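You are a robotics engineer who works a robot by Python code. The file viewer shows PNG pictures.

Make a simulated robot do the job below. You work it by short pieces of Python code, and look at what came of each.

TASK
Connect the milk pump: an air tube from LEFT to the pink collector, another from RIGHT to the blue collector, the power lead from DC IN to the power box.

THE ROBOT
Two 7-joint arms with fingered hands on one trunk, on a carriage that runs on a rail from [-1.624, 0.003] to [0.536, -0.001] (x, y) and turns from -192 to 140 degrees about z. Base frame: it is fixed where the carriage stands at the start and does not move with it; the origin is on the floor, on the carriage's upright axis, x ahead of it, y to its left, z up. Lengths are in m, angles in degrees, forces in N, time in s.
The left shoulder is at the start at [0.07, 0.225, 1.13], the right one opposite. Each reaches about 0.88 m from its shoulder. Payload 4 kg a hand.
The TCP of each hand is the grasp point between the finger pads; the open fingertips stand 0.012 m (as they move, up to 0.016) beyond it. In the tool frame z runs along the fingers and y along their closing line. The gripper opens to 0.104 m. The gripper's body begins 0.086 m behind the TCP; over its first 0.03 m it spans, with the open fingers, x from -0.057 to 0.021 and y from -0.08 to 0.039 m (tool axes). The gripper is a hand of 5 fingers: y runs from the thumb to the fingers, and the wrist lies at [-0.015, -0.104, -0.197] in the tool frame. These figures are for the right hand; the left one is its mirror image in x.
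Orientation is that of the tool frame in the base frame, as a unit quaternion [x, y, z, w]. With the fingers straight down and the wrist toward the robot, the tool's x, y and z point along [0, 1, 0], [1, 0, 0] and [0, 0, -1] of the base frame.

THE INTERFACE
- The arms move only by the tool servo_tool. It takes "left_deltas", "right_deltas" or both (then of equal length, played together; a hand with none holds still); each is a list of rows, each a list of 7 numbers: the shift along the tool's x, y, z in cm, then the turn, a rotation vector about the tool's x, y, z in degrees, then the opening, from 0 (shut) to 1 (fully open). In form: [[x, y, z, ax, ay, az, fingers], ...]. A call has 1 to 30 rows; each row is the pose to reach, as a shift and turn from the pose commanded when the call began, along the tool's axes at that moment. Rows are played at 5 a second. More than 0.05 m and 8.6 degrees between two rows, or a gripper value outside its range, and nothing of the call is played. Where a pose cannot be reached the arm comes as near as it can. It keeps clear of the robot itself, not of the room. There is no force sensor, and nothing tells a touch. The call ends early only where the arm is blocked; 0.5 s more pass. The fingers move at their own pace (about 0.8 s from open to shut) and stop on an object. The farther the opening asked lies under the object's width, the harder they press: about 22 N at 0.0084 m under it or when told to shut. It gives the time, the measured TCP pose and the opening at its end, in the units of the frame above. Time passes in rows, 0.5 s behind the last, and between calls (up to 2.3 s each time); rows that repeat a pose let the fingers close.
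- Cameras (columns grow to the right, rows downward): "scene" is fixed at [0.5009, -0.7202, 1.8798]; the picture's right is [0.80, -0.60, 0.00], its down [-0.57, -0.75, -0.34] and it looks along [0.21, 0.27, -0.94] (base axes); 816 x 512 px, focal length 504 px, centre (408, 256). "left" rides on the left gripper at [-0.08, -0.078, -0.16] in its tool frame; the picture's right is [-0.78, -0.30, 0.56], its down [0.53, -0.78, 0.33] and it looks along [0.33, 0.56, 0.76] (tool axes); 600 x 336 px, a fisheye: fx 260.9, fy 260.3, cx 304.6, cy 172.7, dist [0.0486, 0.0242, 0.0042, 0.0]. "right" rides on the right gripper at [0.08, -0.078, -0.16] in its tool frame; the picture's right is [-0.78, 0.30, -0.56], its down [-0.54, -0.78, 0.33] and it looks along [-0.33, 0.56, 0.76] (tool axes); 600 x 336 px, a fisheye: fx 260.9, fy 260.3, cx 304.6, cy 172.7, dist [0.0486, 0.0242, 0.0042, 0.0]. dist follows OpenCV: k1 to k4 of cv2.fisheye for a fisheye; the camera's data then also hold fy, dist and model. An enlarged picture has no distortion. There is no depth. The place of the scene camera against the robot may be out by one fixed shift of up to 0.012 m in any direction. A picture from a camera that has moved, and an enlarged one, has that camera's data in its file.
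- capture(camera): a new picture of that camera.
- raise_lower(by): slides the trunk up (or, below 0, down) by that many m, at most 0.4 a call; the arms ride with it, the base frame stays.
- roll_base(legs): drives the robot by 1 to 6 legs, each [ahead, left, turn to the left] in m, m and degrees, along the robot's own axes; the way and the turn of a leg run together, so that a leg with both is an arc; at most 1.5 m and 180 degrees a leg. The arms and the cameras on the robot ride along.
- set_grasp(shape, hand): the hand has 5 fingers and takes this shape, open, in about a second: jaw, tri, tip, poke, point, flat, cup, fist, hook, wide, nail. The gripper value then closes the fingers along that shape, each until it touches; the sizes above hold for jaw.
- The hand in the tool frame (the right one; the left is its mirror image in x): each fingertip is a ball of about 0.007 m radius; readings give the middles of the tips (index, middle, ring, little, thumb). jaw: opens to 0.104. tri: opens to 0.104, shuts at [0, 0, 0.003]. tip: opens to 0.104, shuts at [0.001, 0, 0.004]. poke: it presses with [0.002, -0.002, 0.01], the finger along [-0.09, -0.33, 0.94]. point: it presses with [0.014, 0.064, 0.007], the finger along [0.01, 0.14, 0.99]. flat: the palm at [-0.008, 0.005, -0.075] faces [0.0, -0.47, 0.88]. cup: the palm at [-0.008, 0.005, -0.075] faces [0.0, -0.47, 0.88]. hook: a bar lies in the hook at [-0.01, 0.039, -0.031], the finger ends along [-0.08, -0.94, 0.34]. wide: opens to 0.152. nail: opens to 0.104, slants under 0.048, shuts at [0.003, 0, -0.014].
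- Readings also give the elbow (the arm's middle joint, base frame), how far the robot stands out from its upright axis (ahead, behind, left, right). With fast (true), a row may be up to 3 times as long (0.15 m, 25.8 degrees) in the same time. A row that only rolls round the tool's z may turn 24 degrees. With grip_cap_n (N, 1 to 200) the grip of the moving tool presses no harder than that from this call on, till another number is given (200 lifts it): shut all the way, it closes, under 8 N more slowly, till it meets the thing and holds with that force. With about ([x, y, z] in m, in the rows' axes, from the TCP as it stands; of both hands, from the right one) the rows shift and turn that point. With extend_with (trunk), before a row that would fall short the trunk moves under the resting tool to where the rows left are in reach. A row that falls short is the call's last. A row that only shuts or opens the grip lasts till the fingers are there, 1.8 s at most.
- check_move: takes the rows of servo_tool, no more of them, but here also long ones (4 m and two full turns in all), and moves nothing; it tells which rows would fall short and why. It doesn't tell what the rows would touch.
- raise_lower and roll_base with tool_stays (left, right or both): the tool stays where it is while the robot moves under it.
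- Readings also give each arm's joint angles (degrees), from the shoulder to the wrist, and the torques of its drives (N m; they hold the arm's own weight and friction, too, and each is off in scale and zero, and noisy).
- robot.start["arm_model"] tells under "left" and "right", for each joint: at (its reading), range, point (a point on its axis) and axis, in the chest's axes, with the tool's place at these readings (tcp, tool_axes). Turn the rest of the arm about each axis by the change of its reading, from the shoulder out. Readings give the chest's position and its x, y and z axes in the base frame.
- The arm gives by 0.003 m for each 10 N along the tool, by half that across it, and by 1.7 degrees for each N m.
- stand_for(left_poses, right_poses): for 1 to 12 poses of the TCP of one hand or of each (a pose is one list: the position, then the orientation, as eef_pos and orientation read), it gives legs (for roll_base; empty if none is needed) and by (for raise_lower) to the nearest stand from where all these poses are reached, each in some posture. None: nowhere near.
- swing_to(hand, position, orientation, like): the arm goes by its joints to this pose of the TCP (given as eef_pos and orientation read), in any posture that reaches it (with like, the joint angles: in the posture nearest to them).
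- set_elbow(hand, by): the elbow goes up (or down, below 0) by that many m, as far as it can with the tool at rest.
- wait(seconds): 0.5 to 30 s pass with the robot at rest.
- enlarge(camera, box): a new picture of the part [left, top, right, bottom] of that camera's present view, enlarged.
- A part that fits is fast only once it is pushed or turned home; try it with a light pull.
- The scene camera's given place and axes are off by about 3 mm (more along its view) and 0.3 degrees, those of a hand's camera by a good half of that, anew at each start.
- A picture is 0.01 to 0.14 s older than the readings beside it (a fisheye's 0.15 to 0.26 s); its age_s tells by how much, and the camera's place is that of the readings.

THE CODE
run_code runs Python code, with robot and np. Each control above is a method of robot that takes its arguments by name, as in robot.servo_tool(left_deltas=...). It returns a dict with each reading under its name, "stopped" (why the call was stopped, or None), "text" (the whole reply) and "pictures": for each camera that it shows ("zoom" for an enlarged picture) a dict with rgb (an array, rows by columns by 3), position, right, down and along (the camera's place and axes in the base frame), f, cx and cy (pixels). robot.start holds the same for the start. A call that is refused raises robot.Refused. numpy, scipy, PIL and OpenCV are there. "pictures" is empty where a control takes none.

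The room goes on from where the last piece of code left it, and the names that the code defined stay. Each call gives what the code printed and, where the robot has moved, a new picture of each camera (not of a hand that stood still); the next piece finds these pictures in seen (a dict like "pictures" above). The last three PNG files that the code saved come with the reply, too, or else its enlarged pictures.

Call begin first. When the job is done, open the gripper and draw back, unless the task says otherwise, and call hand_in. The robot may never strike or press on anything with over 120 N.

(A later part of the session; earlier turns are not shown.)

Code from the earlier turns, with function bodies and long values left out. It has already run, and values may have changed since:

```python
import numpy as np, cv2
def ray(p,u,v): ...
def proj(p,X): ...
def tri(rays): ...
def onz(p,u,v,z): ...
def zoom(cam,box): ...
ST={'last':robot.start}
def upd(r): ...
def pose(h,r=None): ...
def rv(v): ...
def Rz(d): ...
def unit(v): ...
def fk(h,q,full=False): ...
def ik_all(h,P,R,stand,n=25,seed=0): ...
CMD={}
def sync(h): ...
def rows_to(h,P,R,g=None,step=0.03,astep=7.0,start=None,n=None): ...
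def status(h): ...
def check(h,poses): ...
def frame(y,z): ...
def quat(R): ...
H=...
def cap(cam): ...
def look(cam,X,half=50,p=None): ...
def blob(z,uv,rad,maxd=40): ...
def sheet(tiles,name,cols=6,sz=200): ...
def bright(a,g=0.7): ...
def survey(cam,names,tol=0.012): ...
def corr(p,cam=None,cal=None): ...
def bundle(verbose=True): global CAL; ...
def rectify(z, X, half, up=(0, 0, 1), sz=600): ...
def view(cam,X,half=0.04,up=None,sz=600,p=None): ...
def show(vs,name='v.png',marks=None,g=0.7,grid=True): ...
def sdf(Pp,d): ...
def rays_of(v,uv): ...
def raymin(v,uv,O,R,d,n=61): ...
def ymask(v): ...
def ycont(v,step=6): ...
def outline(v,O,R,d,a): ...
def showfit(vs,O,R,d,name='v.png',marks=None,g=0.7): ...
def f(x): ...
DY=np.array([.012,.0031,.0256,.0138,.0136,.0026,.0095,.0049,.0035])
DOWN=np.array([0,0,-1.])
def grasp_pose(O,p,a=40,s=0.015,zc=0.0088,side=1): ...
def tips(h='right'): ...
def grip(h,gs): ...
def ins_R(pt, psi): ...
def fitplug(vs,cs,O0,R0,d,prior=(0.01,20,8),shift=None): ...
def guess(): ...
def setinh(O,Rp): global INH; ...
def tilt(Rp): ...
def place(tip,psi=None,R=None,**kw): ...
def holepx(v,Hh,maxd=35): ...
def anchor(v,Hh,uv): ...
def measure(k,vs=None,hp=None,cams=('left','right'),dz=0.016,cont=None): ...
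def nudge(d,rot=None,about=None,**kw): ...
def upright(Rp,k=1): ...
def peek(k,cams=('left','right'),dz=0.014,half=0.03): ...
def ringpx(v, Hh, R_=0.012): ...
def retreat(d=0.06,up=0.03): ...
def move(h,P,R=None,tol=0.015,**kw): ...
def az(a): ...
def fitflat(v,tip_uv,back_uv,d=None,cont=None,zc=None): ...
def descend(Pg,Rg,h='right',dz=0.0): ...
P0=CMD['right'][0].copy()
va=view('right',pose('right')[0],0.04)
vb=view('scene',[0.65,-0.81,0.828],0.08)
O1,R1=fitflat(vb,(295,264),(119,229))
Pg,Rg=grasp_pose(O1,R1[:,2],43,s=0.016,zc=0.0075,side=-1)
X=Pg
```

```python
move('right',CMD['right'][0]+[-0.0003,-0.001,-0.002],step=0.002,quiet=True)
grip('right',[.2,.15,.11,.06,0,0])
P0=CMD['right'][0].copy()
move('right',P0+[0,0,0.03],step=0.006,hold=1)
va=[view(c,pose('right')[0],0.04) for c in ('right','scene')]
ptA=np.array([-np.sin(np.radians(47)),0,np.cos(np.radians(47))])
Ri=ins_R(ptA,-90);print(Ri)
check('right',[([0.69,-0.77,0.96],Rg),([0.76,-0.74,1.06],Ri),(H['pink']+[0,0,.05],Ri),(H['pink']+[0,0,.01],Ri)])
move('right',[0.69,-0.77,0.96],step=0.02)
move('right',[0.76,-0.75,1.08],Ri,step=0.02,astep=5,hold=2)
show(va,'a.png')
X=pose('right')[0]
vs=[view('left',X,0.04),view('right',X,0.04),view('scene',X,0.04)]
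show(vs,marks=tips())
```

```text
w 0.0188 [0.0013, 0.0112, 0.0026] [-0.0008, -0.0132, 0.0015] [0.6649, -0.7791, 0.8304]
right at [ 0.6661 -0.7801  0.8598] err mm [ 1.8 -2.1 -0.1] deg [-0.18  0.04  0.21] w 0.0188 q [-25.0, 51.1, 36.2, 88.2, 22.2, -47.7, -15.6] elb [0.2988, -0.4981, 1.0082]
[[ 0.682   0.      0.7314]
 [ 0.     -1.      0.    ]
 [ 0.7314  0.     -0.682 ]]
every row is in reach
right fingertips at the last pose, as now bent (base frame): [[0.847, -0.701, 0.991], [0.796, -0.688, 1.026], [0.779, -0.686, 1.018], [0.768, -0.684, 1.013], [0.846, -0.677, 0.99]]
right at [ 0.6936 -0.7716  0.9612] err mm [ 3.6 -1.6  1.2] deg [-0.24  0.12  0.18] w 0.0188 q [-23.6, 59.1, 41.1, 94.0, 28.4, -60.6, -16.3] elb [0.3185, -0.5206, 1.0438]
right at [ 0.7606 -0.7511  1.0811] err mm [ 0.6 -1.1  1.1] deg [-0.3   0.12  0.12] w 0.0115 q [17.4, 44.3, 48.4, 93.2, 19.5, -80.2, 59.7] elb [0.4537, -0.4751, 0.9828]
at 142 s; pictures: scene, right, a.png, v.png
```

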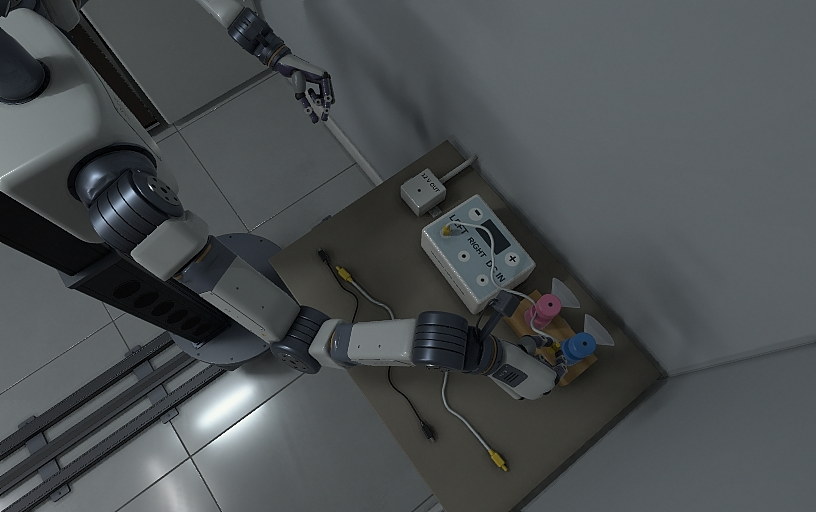

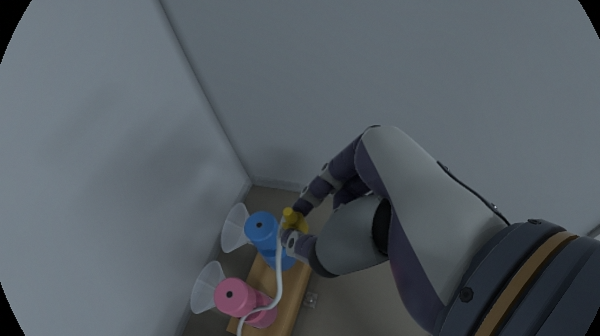

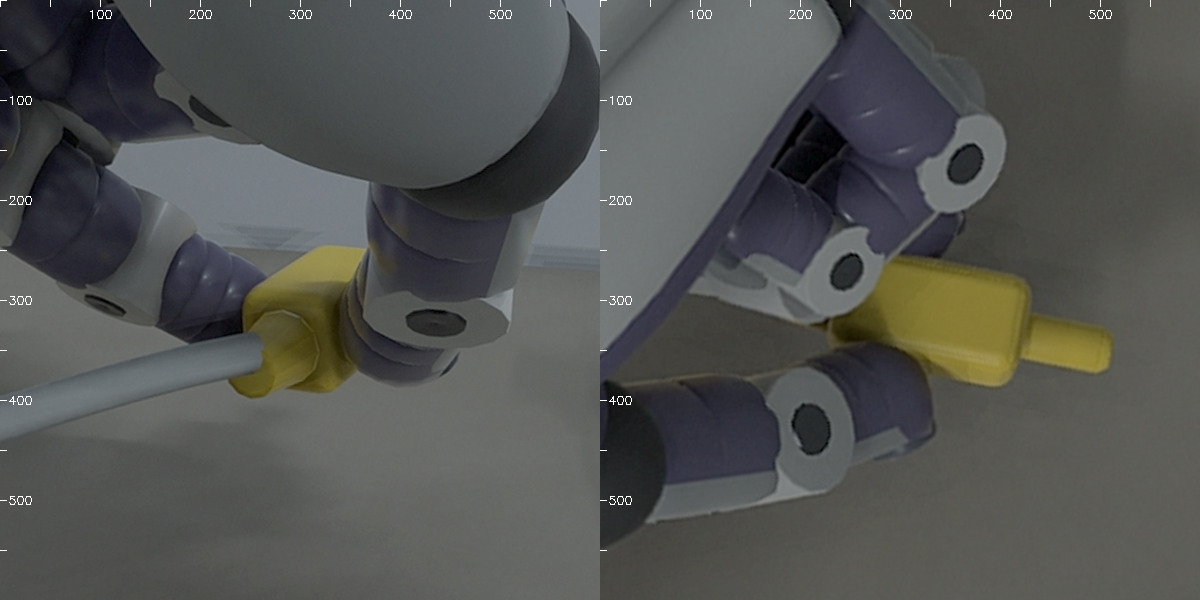

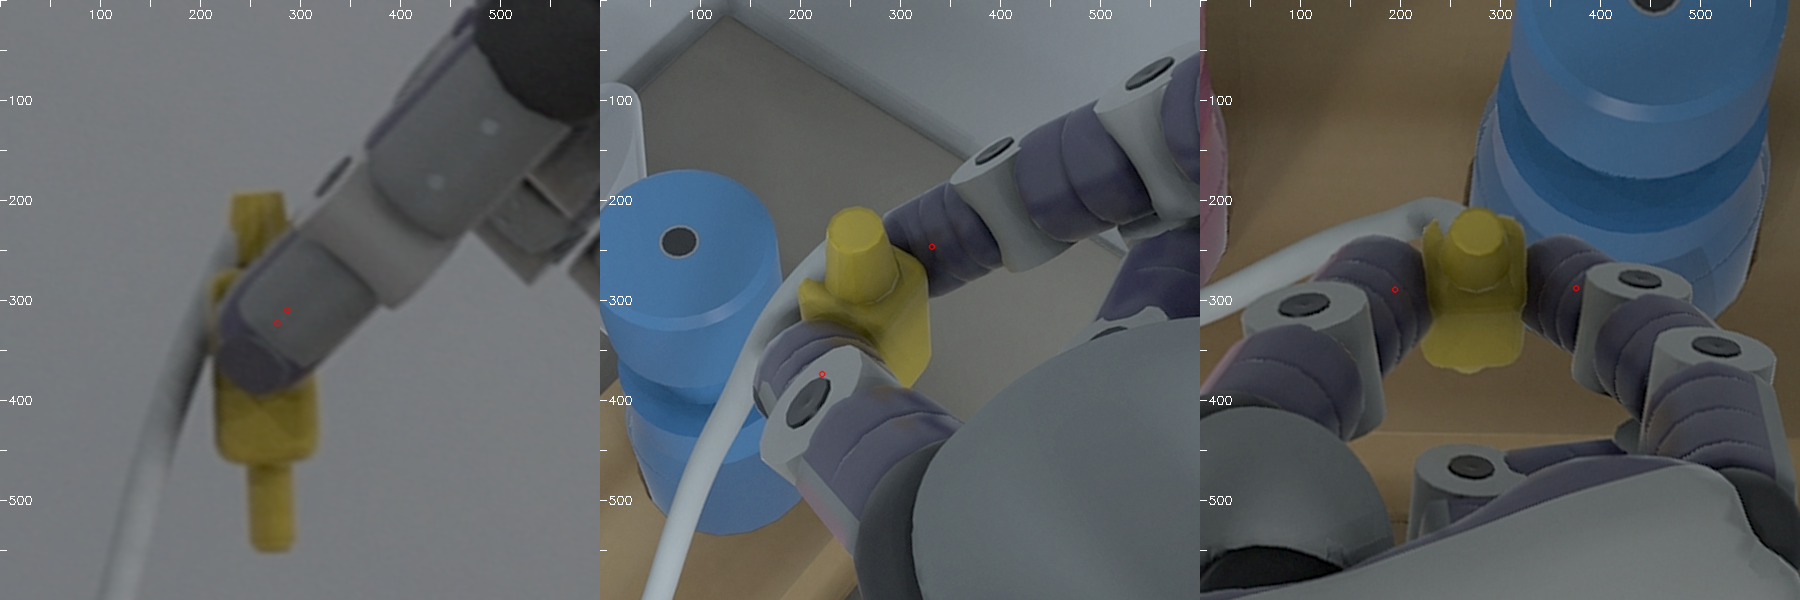

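```python
DD=DY
INH=(np.array([0,0,.0025])+ptA*0.017,frame([0,1,0],ptA))
O0,R0=guess();cs=[ycont(v,4) for v in vs]
O,Rp,q=fitplug(vs,cs,O0,R0,DY);setinh(O,Rp);print(INH,q,'tilt',tilt(Rp))
showfit(vs,O,Rp,DY,'a.png')
show([view('left',[0.8,-0.65,1.0],0.14),view('scene',[0.8,-0.62,0.98],0.2)])
```

```text
(array([-0.0012, -0.0236,  0.007 ]), array([[ 0.3145, -0.9393, -0.1373],
       [ 0.1447,  0.1904, -0.971 ],
       [ 0.9381,  0.2855,  0.1958]])) 0.04138449962377728 tilt [ 2.7 75.9]
at 142 s; pictures: a.png, v.png
```

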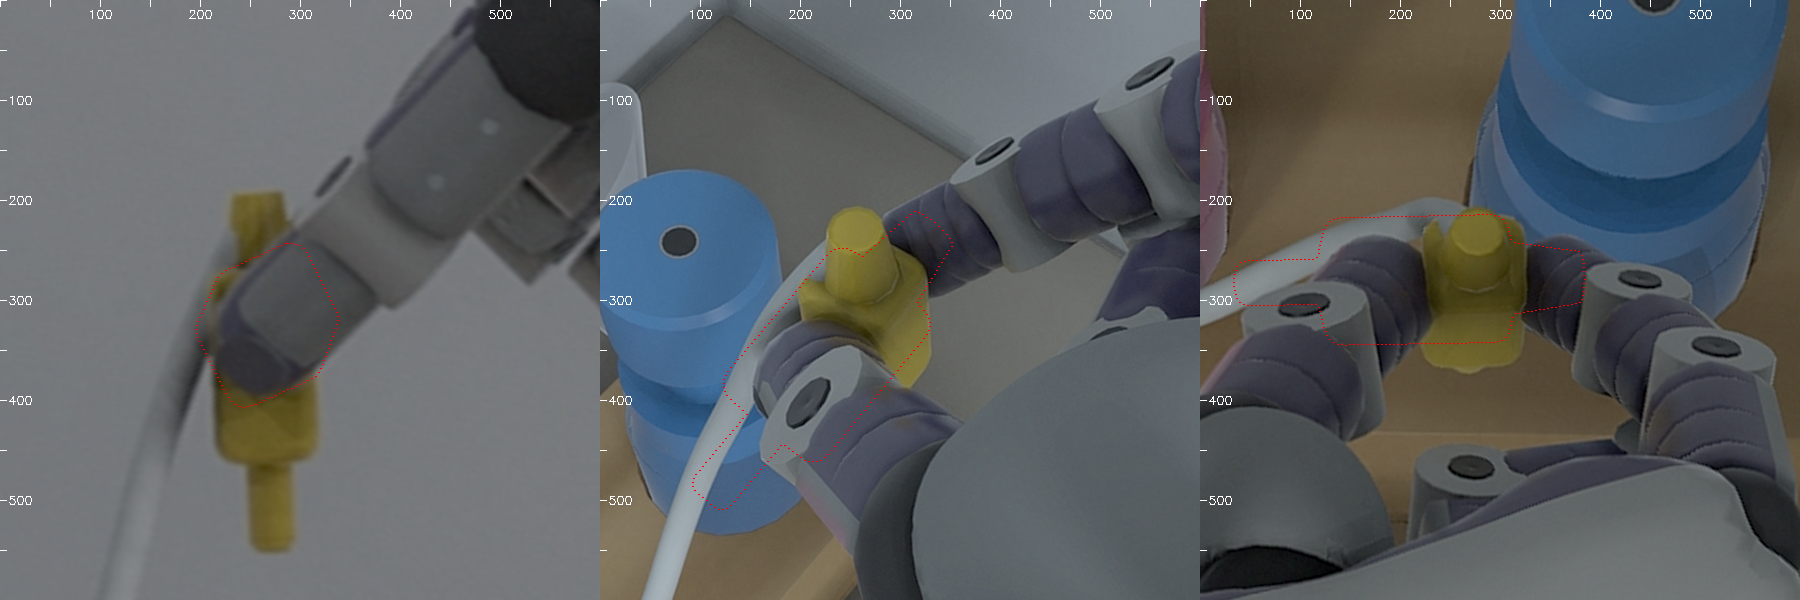

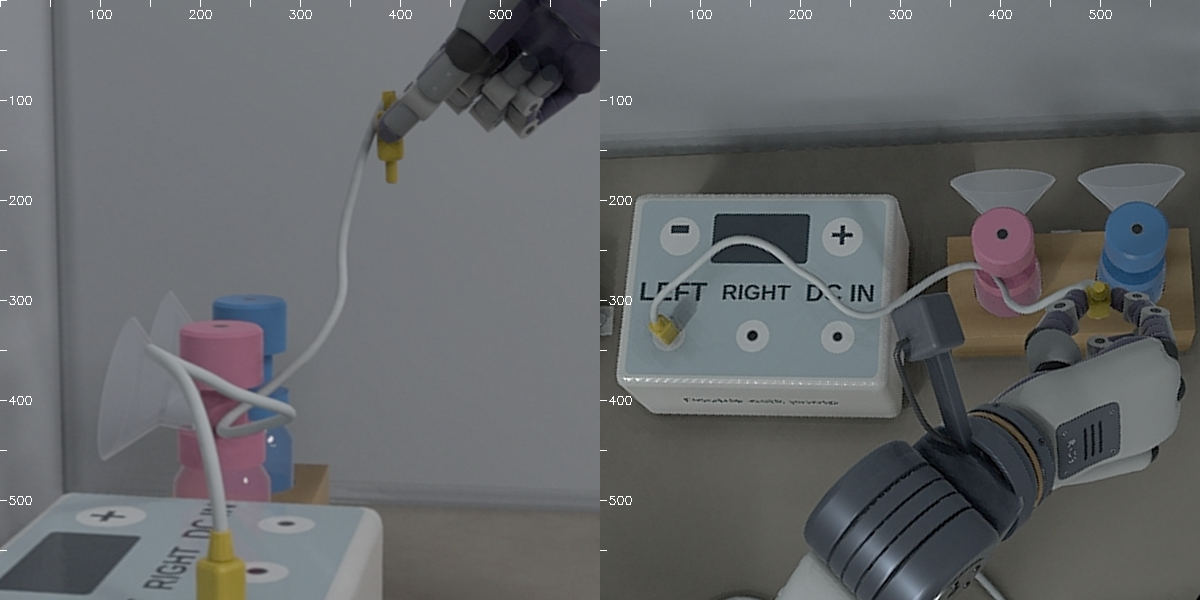

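```python
def ymask(v):
    a=cv2.GaussianBlur(v['rgb'].astype(float),(0,0),1.2);R_,G,B=a[...,0],a[...,1],a[...,2]
    y=(G-B-1.2*np.maximum(R_-G,0))/(G+12)
    hi=np.percentile(y[y>0.6*y.max()],40) if y.max()>.2 else 1e9
    return (y>0.55*hi)&(R_>G*.85)
_fitplug=fitplug
def fitplug(vs,cs,O0,R0,d,gate=0.004,**kw):
    cs=[c[abs(raymin(v,c,O0,R0,d))<gate] if len(c) else c for v,c in zip(vs,cs)]
    return _fitplug(vs,cs,O0,R0,d,**kw)
INH=(np.array([0,0,.0025])+ptA*0.018,frame([0,1,0],ptA))
O0,R0=guess();cs=[ycont(v,4) for v in vs]
O,Rp,q=fitplug(vs,cs,O0,R0,DY);setinh(O,Rp);print(INH,q,'tilt',tilt(Rp))
showfit(vs,O,Rp,DY,'a.png')
move('right',[0.775,-0.66,1.16],step=0.015)
move('right',[0.86,-0.63,1.17],step=0.015,hold=2)
show([view('left',[0.84,-0.62,1.04],0.16),view('scene',[0.82,-0.6,1.0],0.2)])
```

```text
(array([-0.0129, -0.0029,  0.0168]), array([[ 0.6487,  0.0011, -0.7611],
       [-0.0268,  0.9994, -0.0215],
       [ 0.7606,  0.0343,  0.6483]])) 0.3904282115869018 tilt [-2.7  0.9]
right at [ 0.7748 -0.6586  1.1601] err mm [-0.2  1.4  0.1] deg [-0.36  0.23 -0.03] w 0.0115 q [24.8, 46.9, 37.7, 107.7, 16.6, -97.7, 70.7] elb [0.4786, -0.4835, 1.004]
right at [ 0.8607 -0.629   1.1711] err mm [0.7 1.  1.1] deg [-0.35 -0.39  0.22] w 0.0115 q [37.9, 46.6, 18.9, 99.0, 11.1, -94.5, 78.6] elb [0.5263, -0.4774, 1.0284]
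at 147 s; pictures: scene, right, a.png, v.png
```

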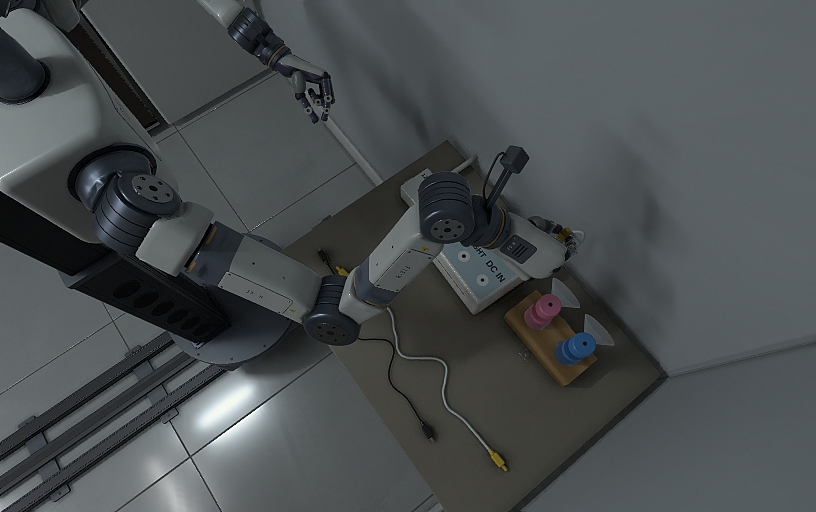

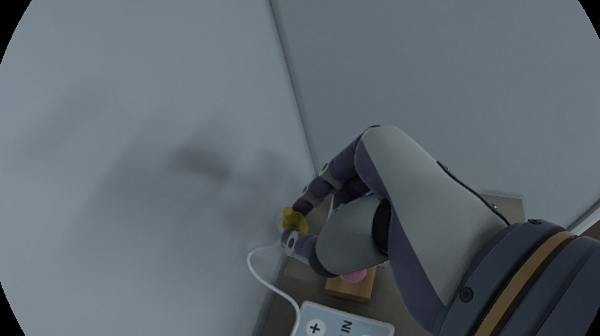

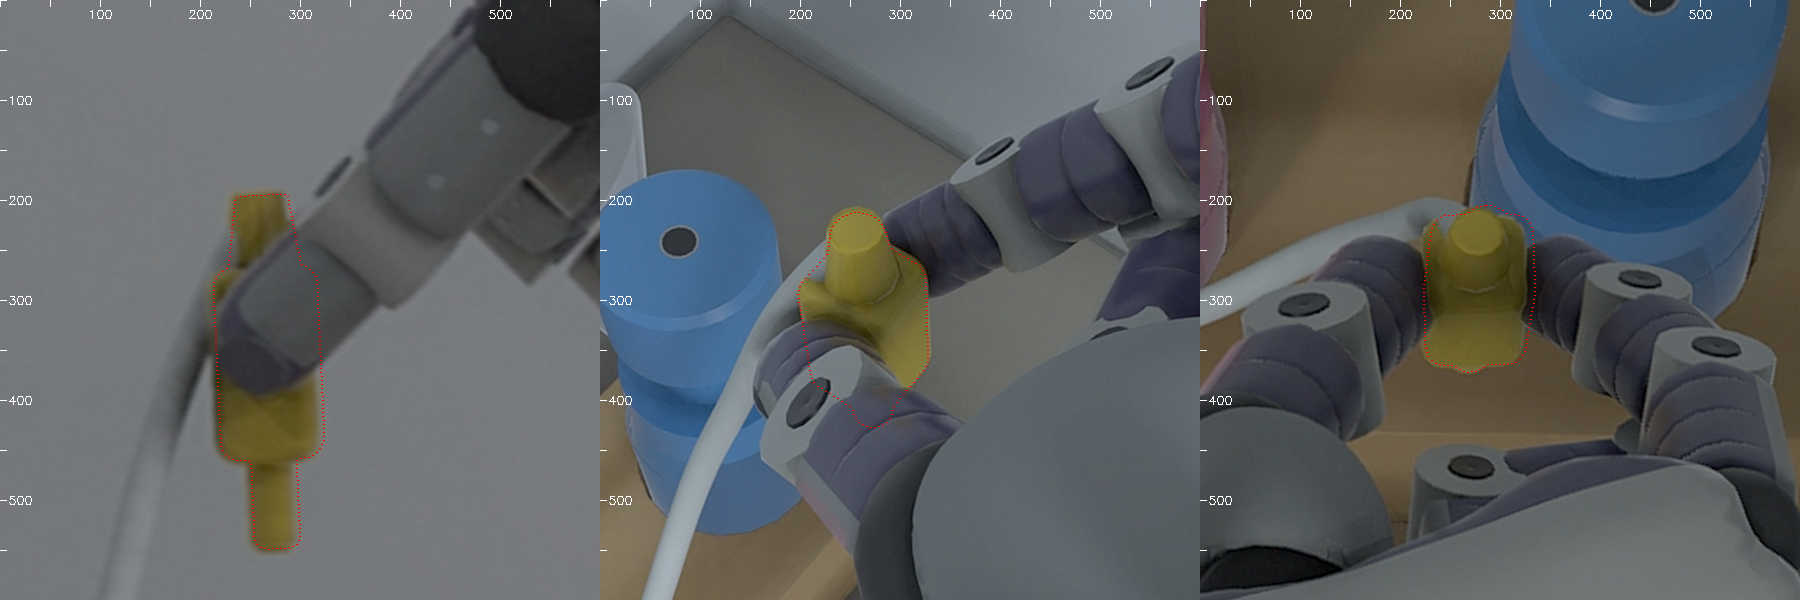

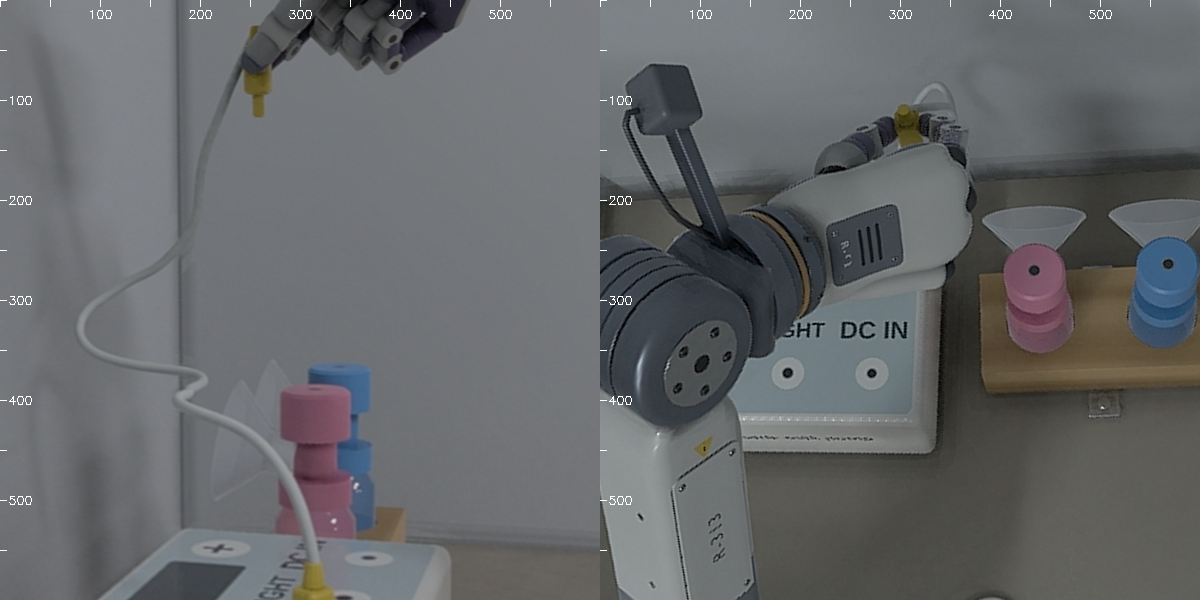

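```python
c0=CMD['right']
upd(robot.set_elbow(hand='right',by=0.12));status('right');sync('right')
place(H['pink']+[0.01,0.02,.09],-90,step=0.015)
place(H['pink']+[0,0,.03],step=0.012,hold=2)
show([view('left',[0.84,-0.62,0.98],0.14),view('scene',[0.82,-0.6,0.98],0.2)],'a.png')
X=H['pink']+[0,0,.025]
vs=[view('left',X,0.04),view('right',X,0.04),view('scene',X,0.04)]
show(vs,marks=[H['pink']])
```

```text
right P [ 0.8611 -0.6288  1.1707] z [ 0.736  -0.0002 -0.677 ] y [ 0.0029 -1.      0.0034] w 0.0105 q [28.7, 79.8, -4.3, 99.1, 38.8, -79.3, 110.7] elbow [0.4174, -0.5602, 1.1543] chest [0.2995, -0.0004, 1.199]
right at [ 0.8451 -0.6724  1.1045] err mm [-4.5 -0.5  0.3] deg [-0.2   0.03  0.1 ] w 0.0121 q [1.3, 70.7, 21.4, 97.5, 31.0, -69.6, 105.7] elb [0.3915, -0.5495, 1.0928]
right at [ 0.8372 -0.6926  1.0436] err mm [-2.4 -0.7 -0.6] deg [-0.36  0.14  0.15] w 0.0121 q [-4.5, 64.3, 24.4, 94.9, 26.6, -62.5, 103.7] elb [0.375, -0.5353, 1.0601]
at 152 s; pictures: scene, right, a.png, v.png
```

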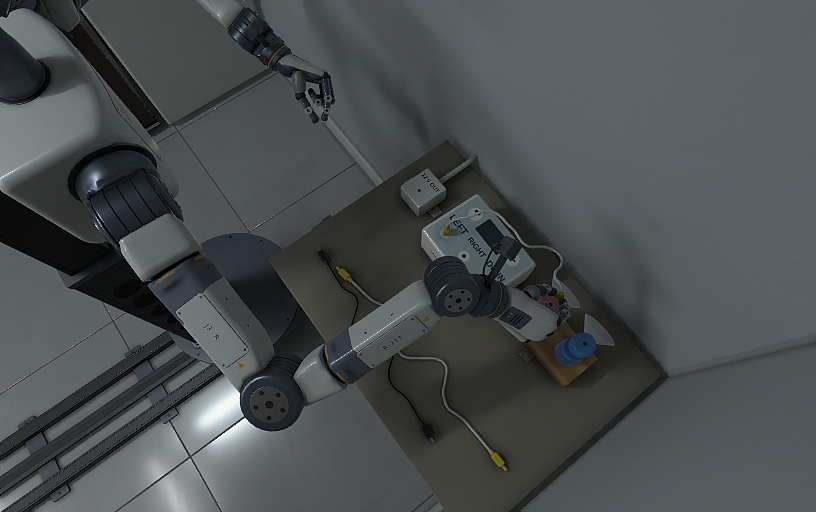

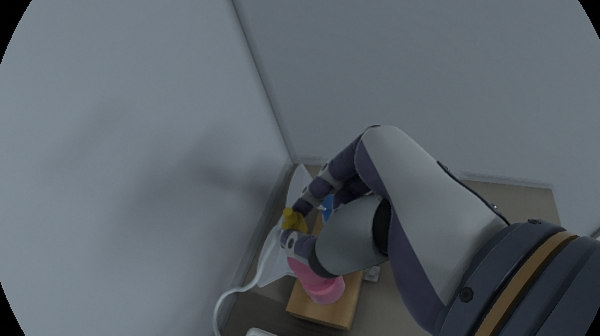

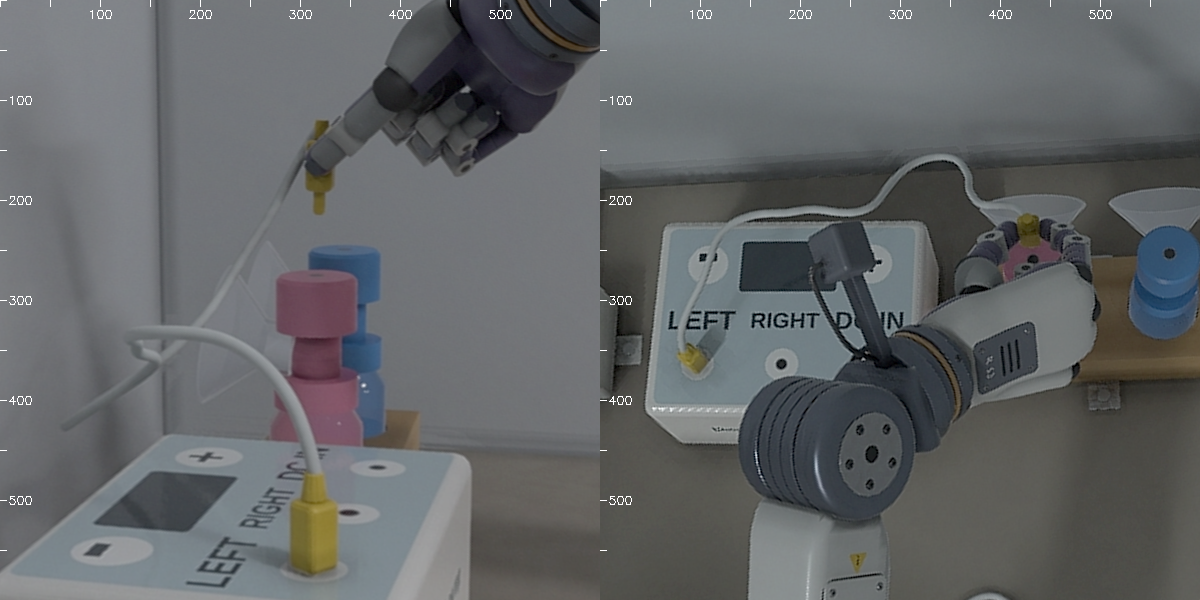

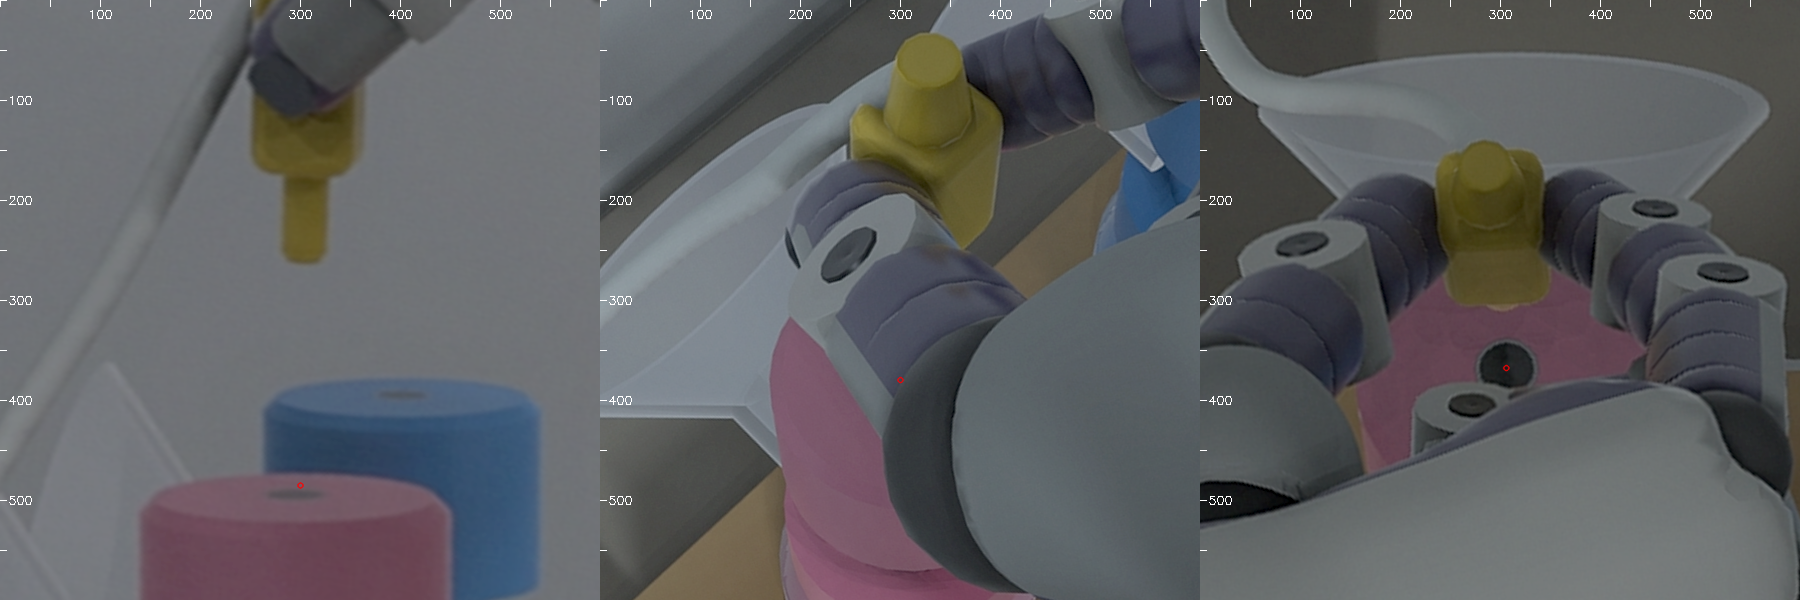

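```python
def measureA(k,vs=None,hpl=None,dz=0.018,half=0.035,cont=None):
    Hh=H[k]
    vs=vs or [view(c,Hh+[0,0,dz],half) for c in ('left','scene')]
    hp=[holepx(vs[0],Hh,25) if hpl is None else hpl,proj(vs[1],Hh)]
    ws=[anchor(v,Hh,u) for v,u in zip(vs,hp)]
    O0,R0=guess();cs=[]
    for w,v in zip(ws,vs):
        c=(cont or ycont)(w,3)
        if len(c):
            c=c[(c[:,1]>3)&(c[:,1]<596)]
            if w['cam']=='left':
                s=c[:,1];c=c[(s>proj(v,O0-R0[:,2]*0.006)[1])|(s<proj(v,O0-R0[:,2]*0.030)[1])]
                c=c[c[:,1]<proj(w,Hh+[0,0,0.0005])[1]]
        cs.append(c)
    O,Rp,q=fitplug(ws,cs,O0,R0,DD)
    O,Rp,q=fitplug(ws,cs,O,Rp,DD,gate=0.0007)
    tip=O+Rp[:,2]*DD[0];print(k,'tip-hole mm',((tip-Hh)*1000).round(2),'tilt',tilt(Rp),'grip-hole',((O-Rp[:,2]*0.017-Hh)*1000).round(2),'inl',round(q,2),'hp',np.round(hp[0],1).tolist())
    showfit(ws,O,Rp,DD,marks=[Hh]);ST['ws']=ws;ST['vs']=vs;ST['hpl']=hp[0]
    return tip-Hh,O,Rp
e,O,Rp=measureA('pink',[vs[0],vs[2]]);setinh(O,Rp)
nudge(-e+[0,0,.008],upright(Rp,.8),step=0.006)
e,O,Rp=measureA('pink')
```

```text
pink tip-hole mm [ 0.01 -0.83 28.53] tilt [ 2.3 -1.4] grip-hole [-1.16 -0.1  57.5 ] inl 0.67 hp [298.9, 468.0]
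right at [ 0.8391 -0.692   1.0235] err mm [-1.6 -0.2 -0.3] deg [0.03 0.08 0.08] w 0.0121 q [-4.2, 64.7, 21.8, 93.3, 27.4, -62.0, 104.4] elb [0.3792, -0.5363, 1.0606]
pink tip-hole mm [ 0.53 -0.11  8.33] tilt [ 0.9 -1. ] grip-hole [ 0.1   0.39 37.32] inl 0.69 hp [298.4, 432.0]
at 154 s; pictures: scene, right, v.png
```

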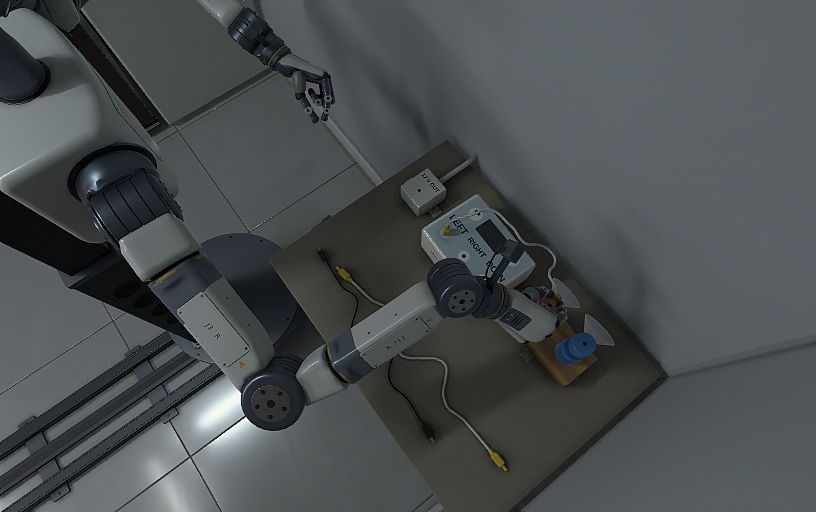

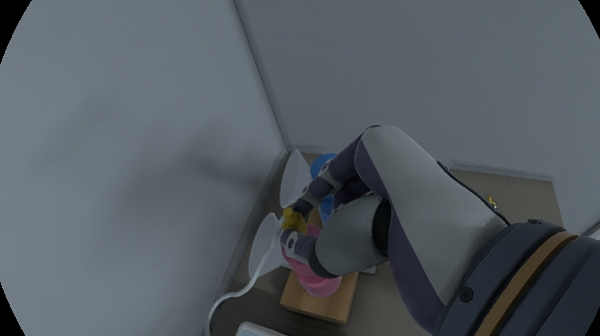

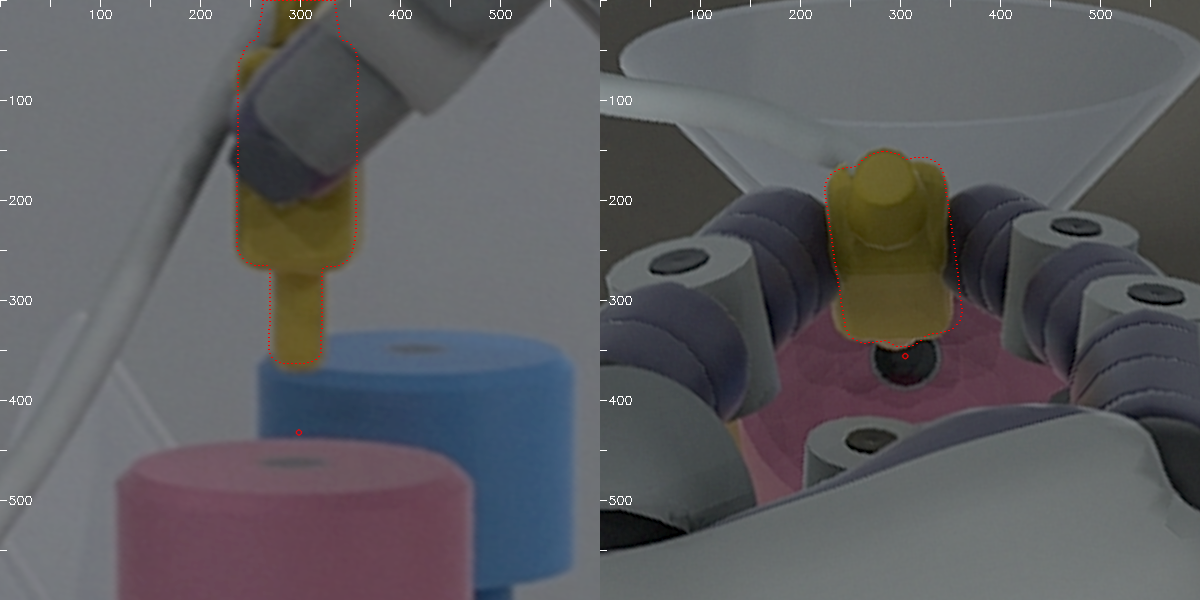

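```python
e,O,Rp=measureA('pink',ST['vs'],np.array([294,462.]))
ws=ST['ws'];out=[]
for w in ws:
    a=bright(w['rgb']).copy()
    for q in ycont(w,3): cv2.circle(a,tuple(int(x) for x in q),1,(0,255,255),-1)
    out.append(dict(w,rgb=a))
show(out,'a.png',g=1)
```

```text
pink tip-hole mm [-0.15  2.04 11.95] tilt [2.3 2.3] grip-hole [-1.31  0.9  40.9 ] inl 0.56 hp [294.0, 462.0]
at 154 s; pictures: v.png, a.png
```

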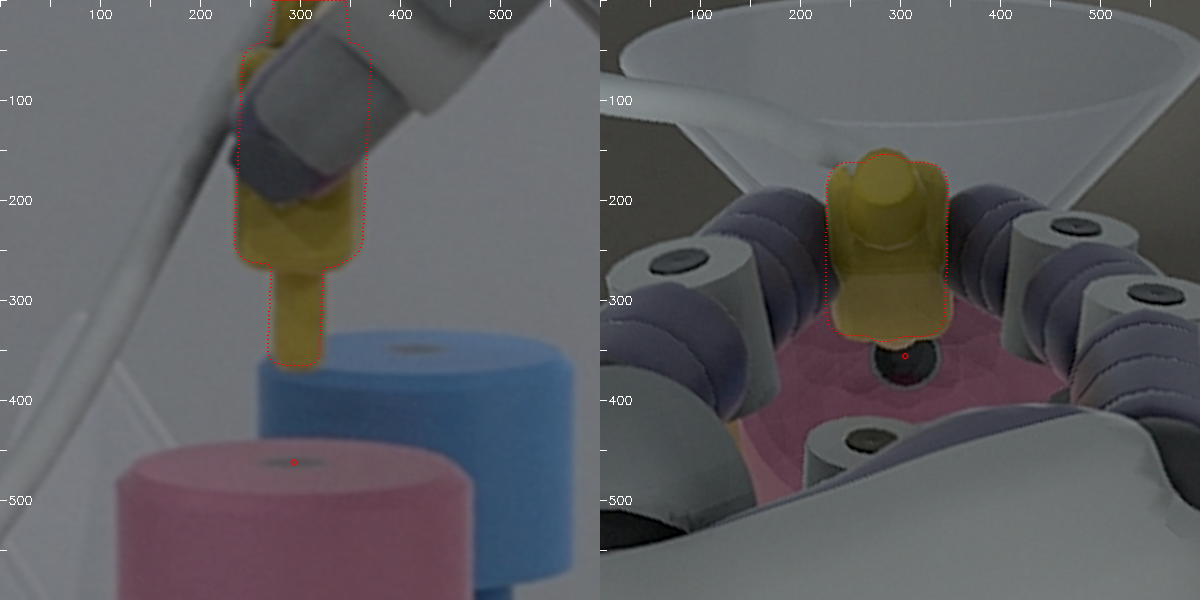

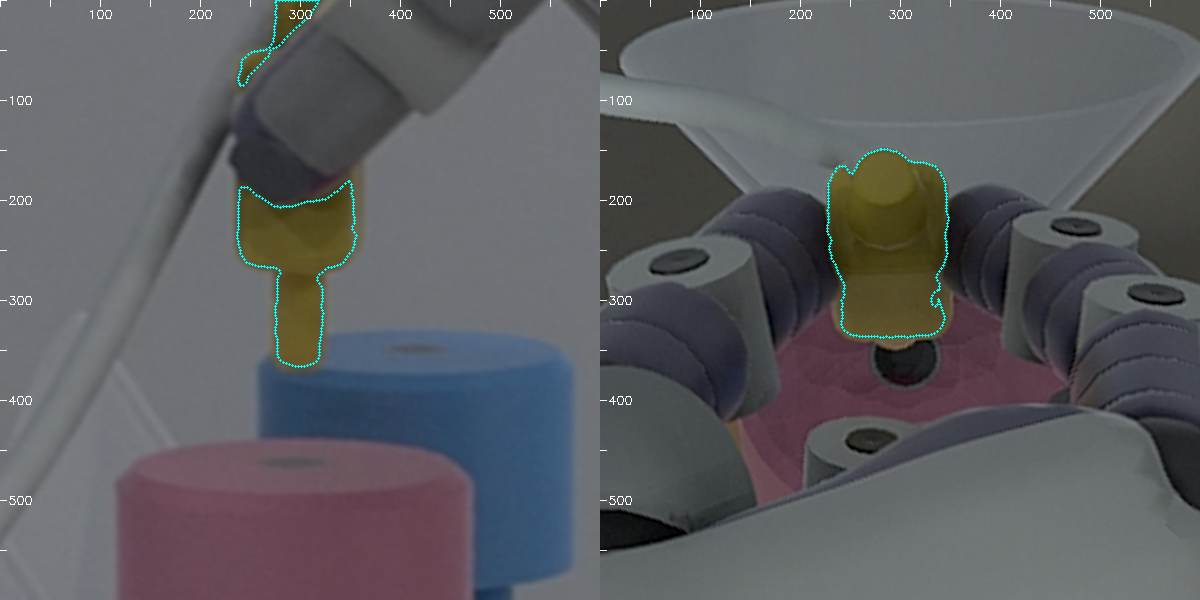

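```python
def ideal(k,h,hpl=None,vs=None,dz=0.018,half=0.03,cams=('left','scene'),name='v.png',g=0.7):
    Hh=H[k];vs=vs or [view(c,Hh+[0,0,dz],half) for c in cams]
    ws=[]
    for v in vs:
        if v['cam']=='scene': ws.append(v);continue
        u=hpl.get(v['cam']) if hpl else None
        if u is None: u=holepx(v,Hh+HOFF.get((k,v['cam']),0),14 if (k,v['cam']) in HOFF else 35)
        w=anchor(v,Hh,np.array(u,float));HOFF[(k,v['cam'])]=v['position']-w['position'];ws.append(w);print(v['cam'],'hole px',np.round(u,1),'right',v['right'].round(2))
    R0=guess()[1];Ru=frame(R0[:,1],DOWN)
    showfit(ws,Hh+[0,0,h+DD[0]],Ru,DD,name,marks=[Hh],g=g);ST['vs']=vs;ST['ws']=ws
HOFF={('pink','left'):ST['vs'][0]['position']-ST['ws'][0]['position']}
nudge([0.0007,-0.0007,-0.0082],step=0.004)
ideal('pink',0.003)
```

```text
right at [ 0.8393 -0.693   1.0149] err mm [-2.1 -0.5 -0.7] deg [0.03 0.08 0.08] w 0.0121 q [-4.4, 63.8, 21.5, 92.9, 26.7, -61.1, 104.4] elb [0.3756, -0.5342, 1.0555]
left hole px [294.5 489.8] right [-0.98 -0.18  0.  ]
at 155 s; pictures: scene, right, v.png
```

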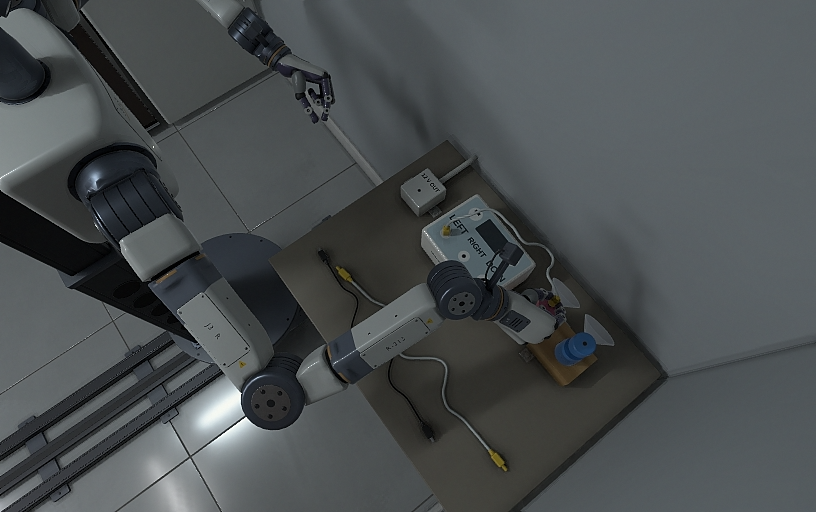

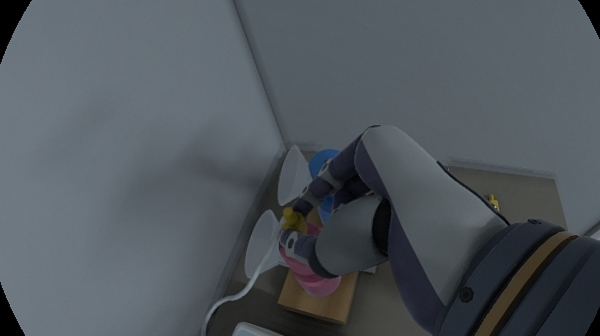

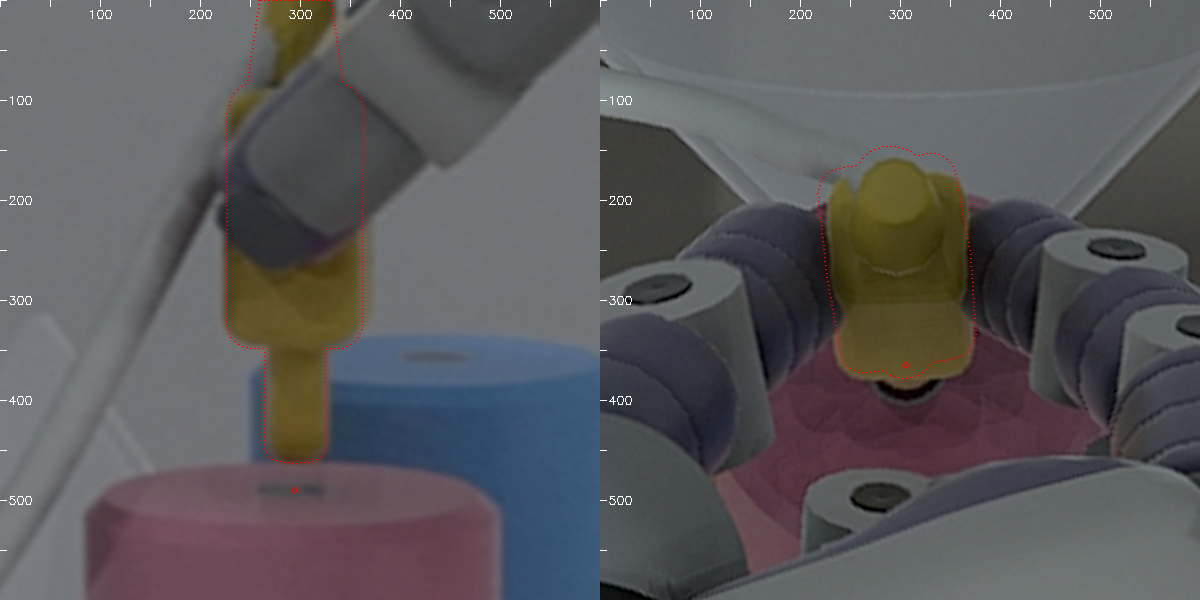

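```python
print(ST['last']['right_joint torques'])
nudge([0.0008,0,-0.001],step=0.002,hold=1)
nudge([0,0.0003,-0.008],step=0.0015)
print(ST['last']['right_joint torques'])
ideal('pink',-0.004,{'left':(294.5,490)})
```

```text
[6.71, 16.21, 7.01, 3.89, -0.78, 0.73, -0.01]
right at [ 0.8408 -0.6921  1.0141] err mm [-1.4  0.4 -0.5] deg [0.03 0.08 0.08] w 0.0121 q [-4.0, 63.8, 21.0, 92.7, 26.5, -61.0, 104.5] elb [0.3803, -0.5335, 1.0538]
right at [ 0.8401 -0.6934  1.0078] err mm [-2.1 -1.2  1.2] deg [-0.07 -0.08  0.04] w 0.0115 q [-4.3, 63.1, 21.0, 92.5, 25.9, -60.3, 104.6] elb [0.3772, -0.5324, 1.0526]
[5.86, 14.72, 5.49, 3.23, -0.41, 0.36, -0.18]
left hole px [294.5 490. ] right [-0.98 -0.18  0.  ]
at 157 s; pictures: scene, right, v.png
```

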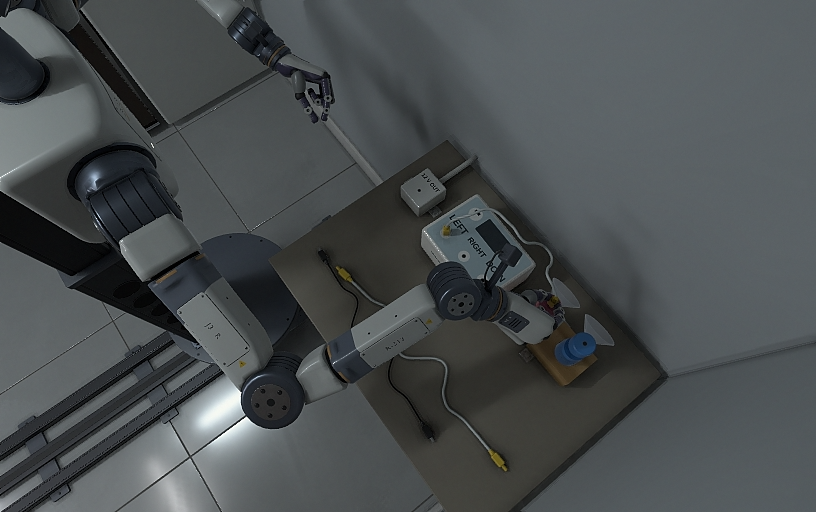

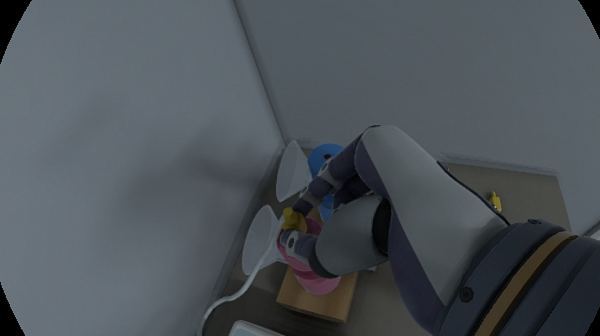

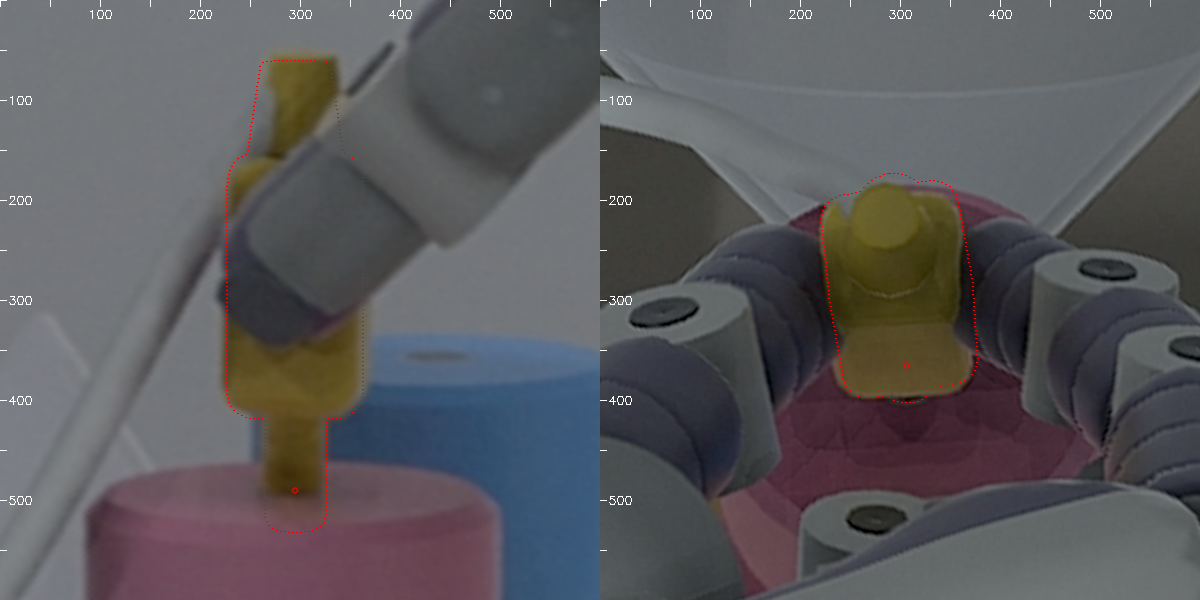

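```python
nudge([0.0002,0,-0.007],step=0.0012)
print(ST['last']['right_joint torques'],ST['last']['right_fingertips'])
ideal('pink',-0.008,{'left':(294.5,490)})
```

```text
right at [ 0.8386 -0.6948  1.0039] err mm [-3.8 -2.6  4.3] deg [-0.22 -0.18  0.1 ] w 0.0115 q [-4.2, 62.7, 20.7, 92.2, 25.3, -59.7, 104.7] elb [0.3772, -0.5297, 1.0506]
[4.04, 12.97, 4.08, 2.26, -0.14, -0.15, -0.34] [[0.0014, 0.0092, 0.0031], [-0.0082, -0.0027, -0.0588], [-0.0241, -0.0037, -0.0654], [-0.0369, -0.005, -0.071], [0.0012, -0.0134, 0.0028]]
left hole px [294.5 490. ] right [-0.98 -0.18  0.  ]
at 159 s; pictures: scene, right, v.png
```

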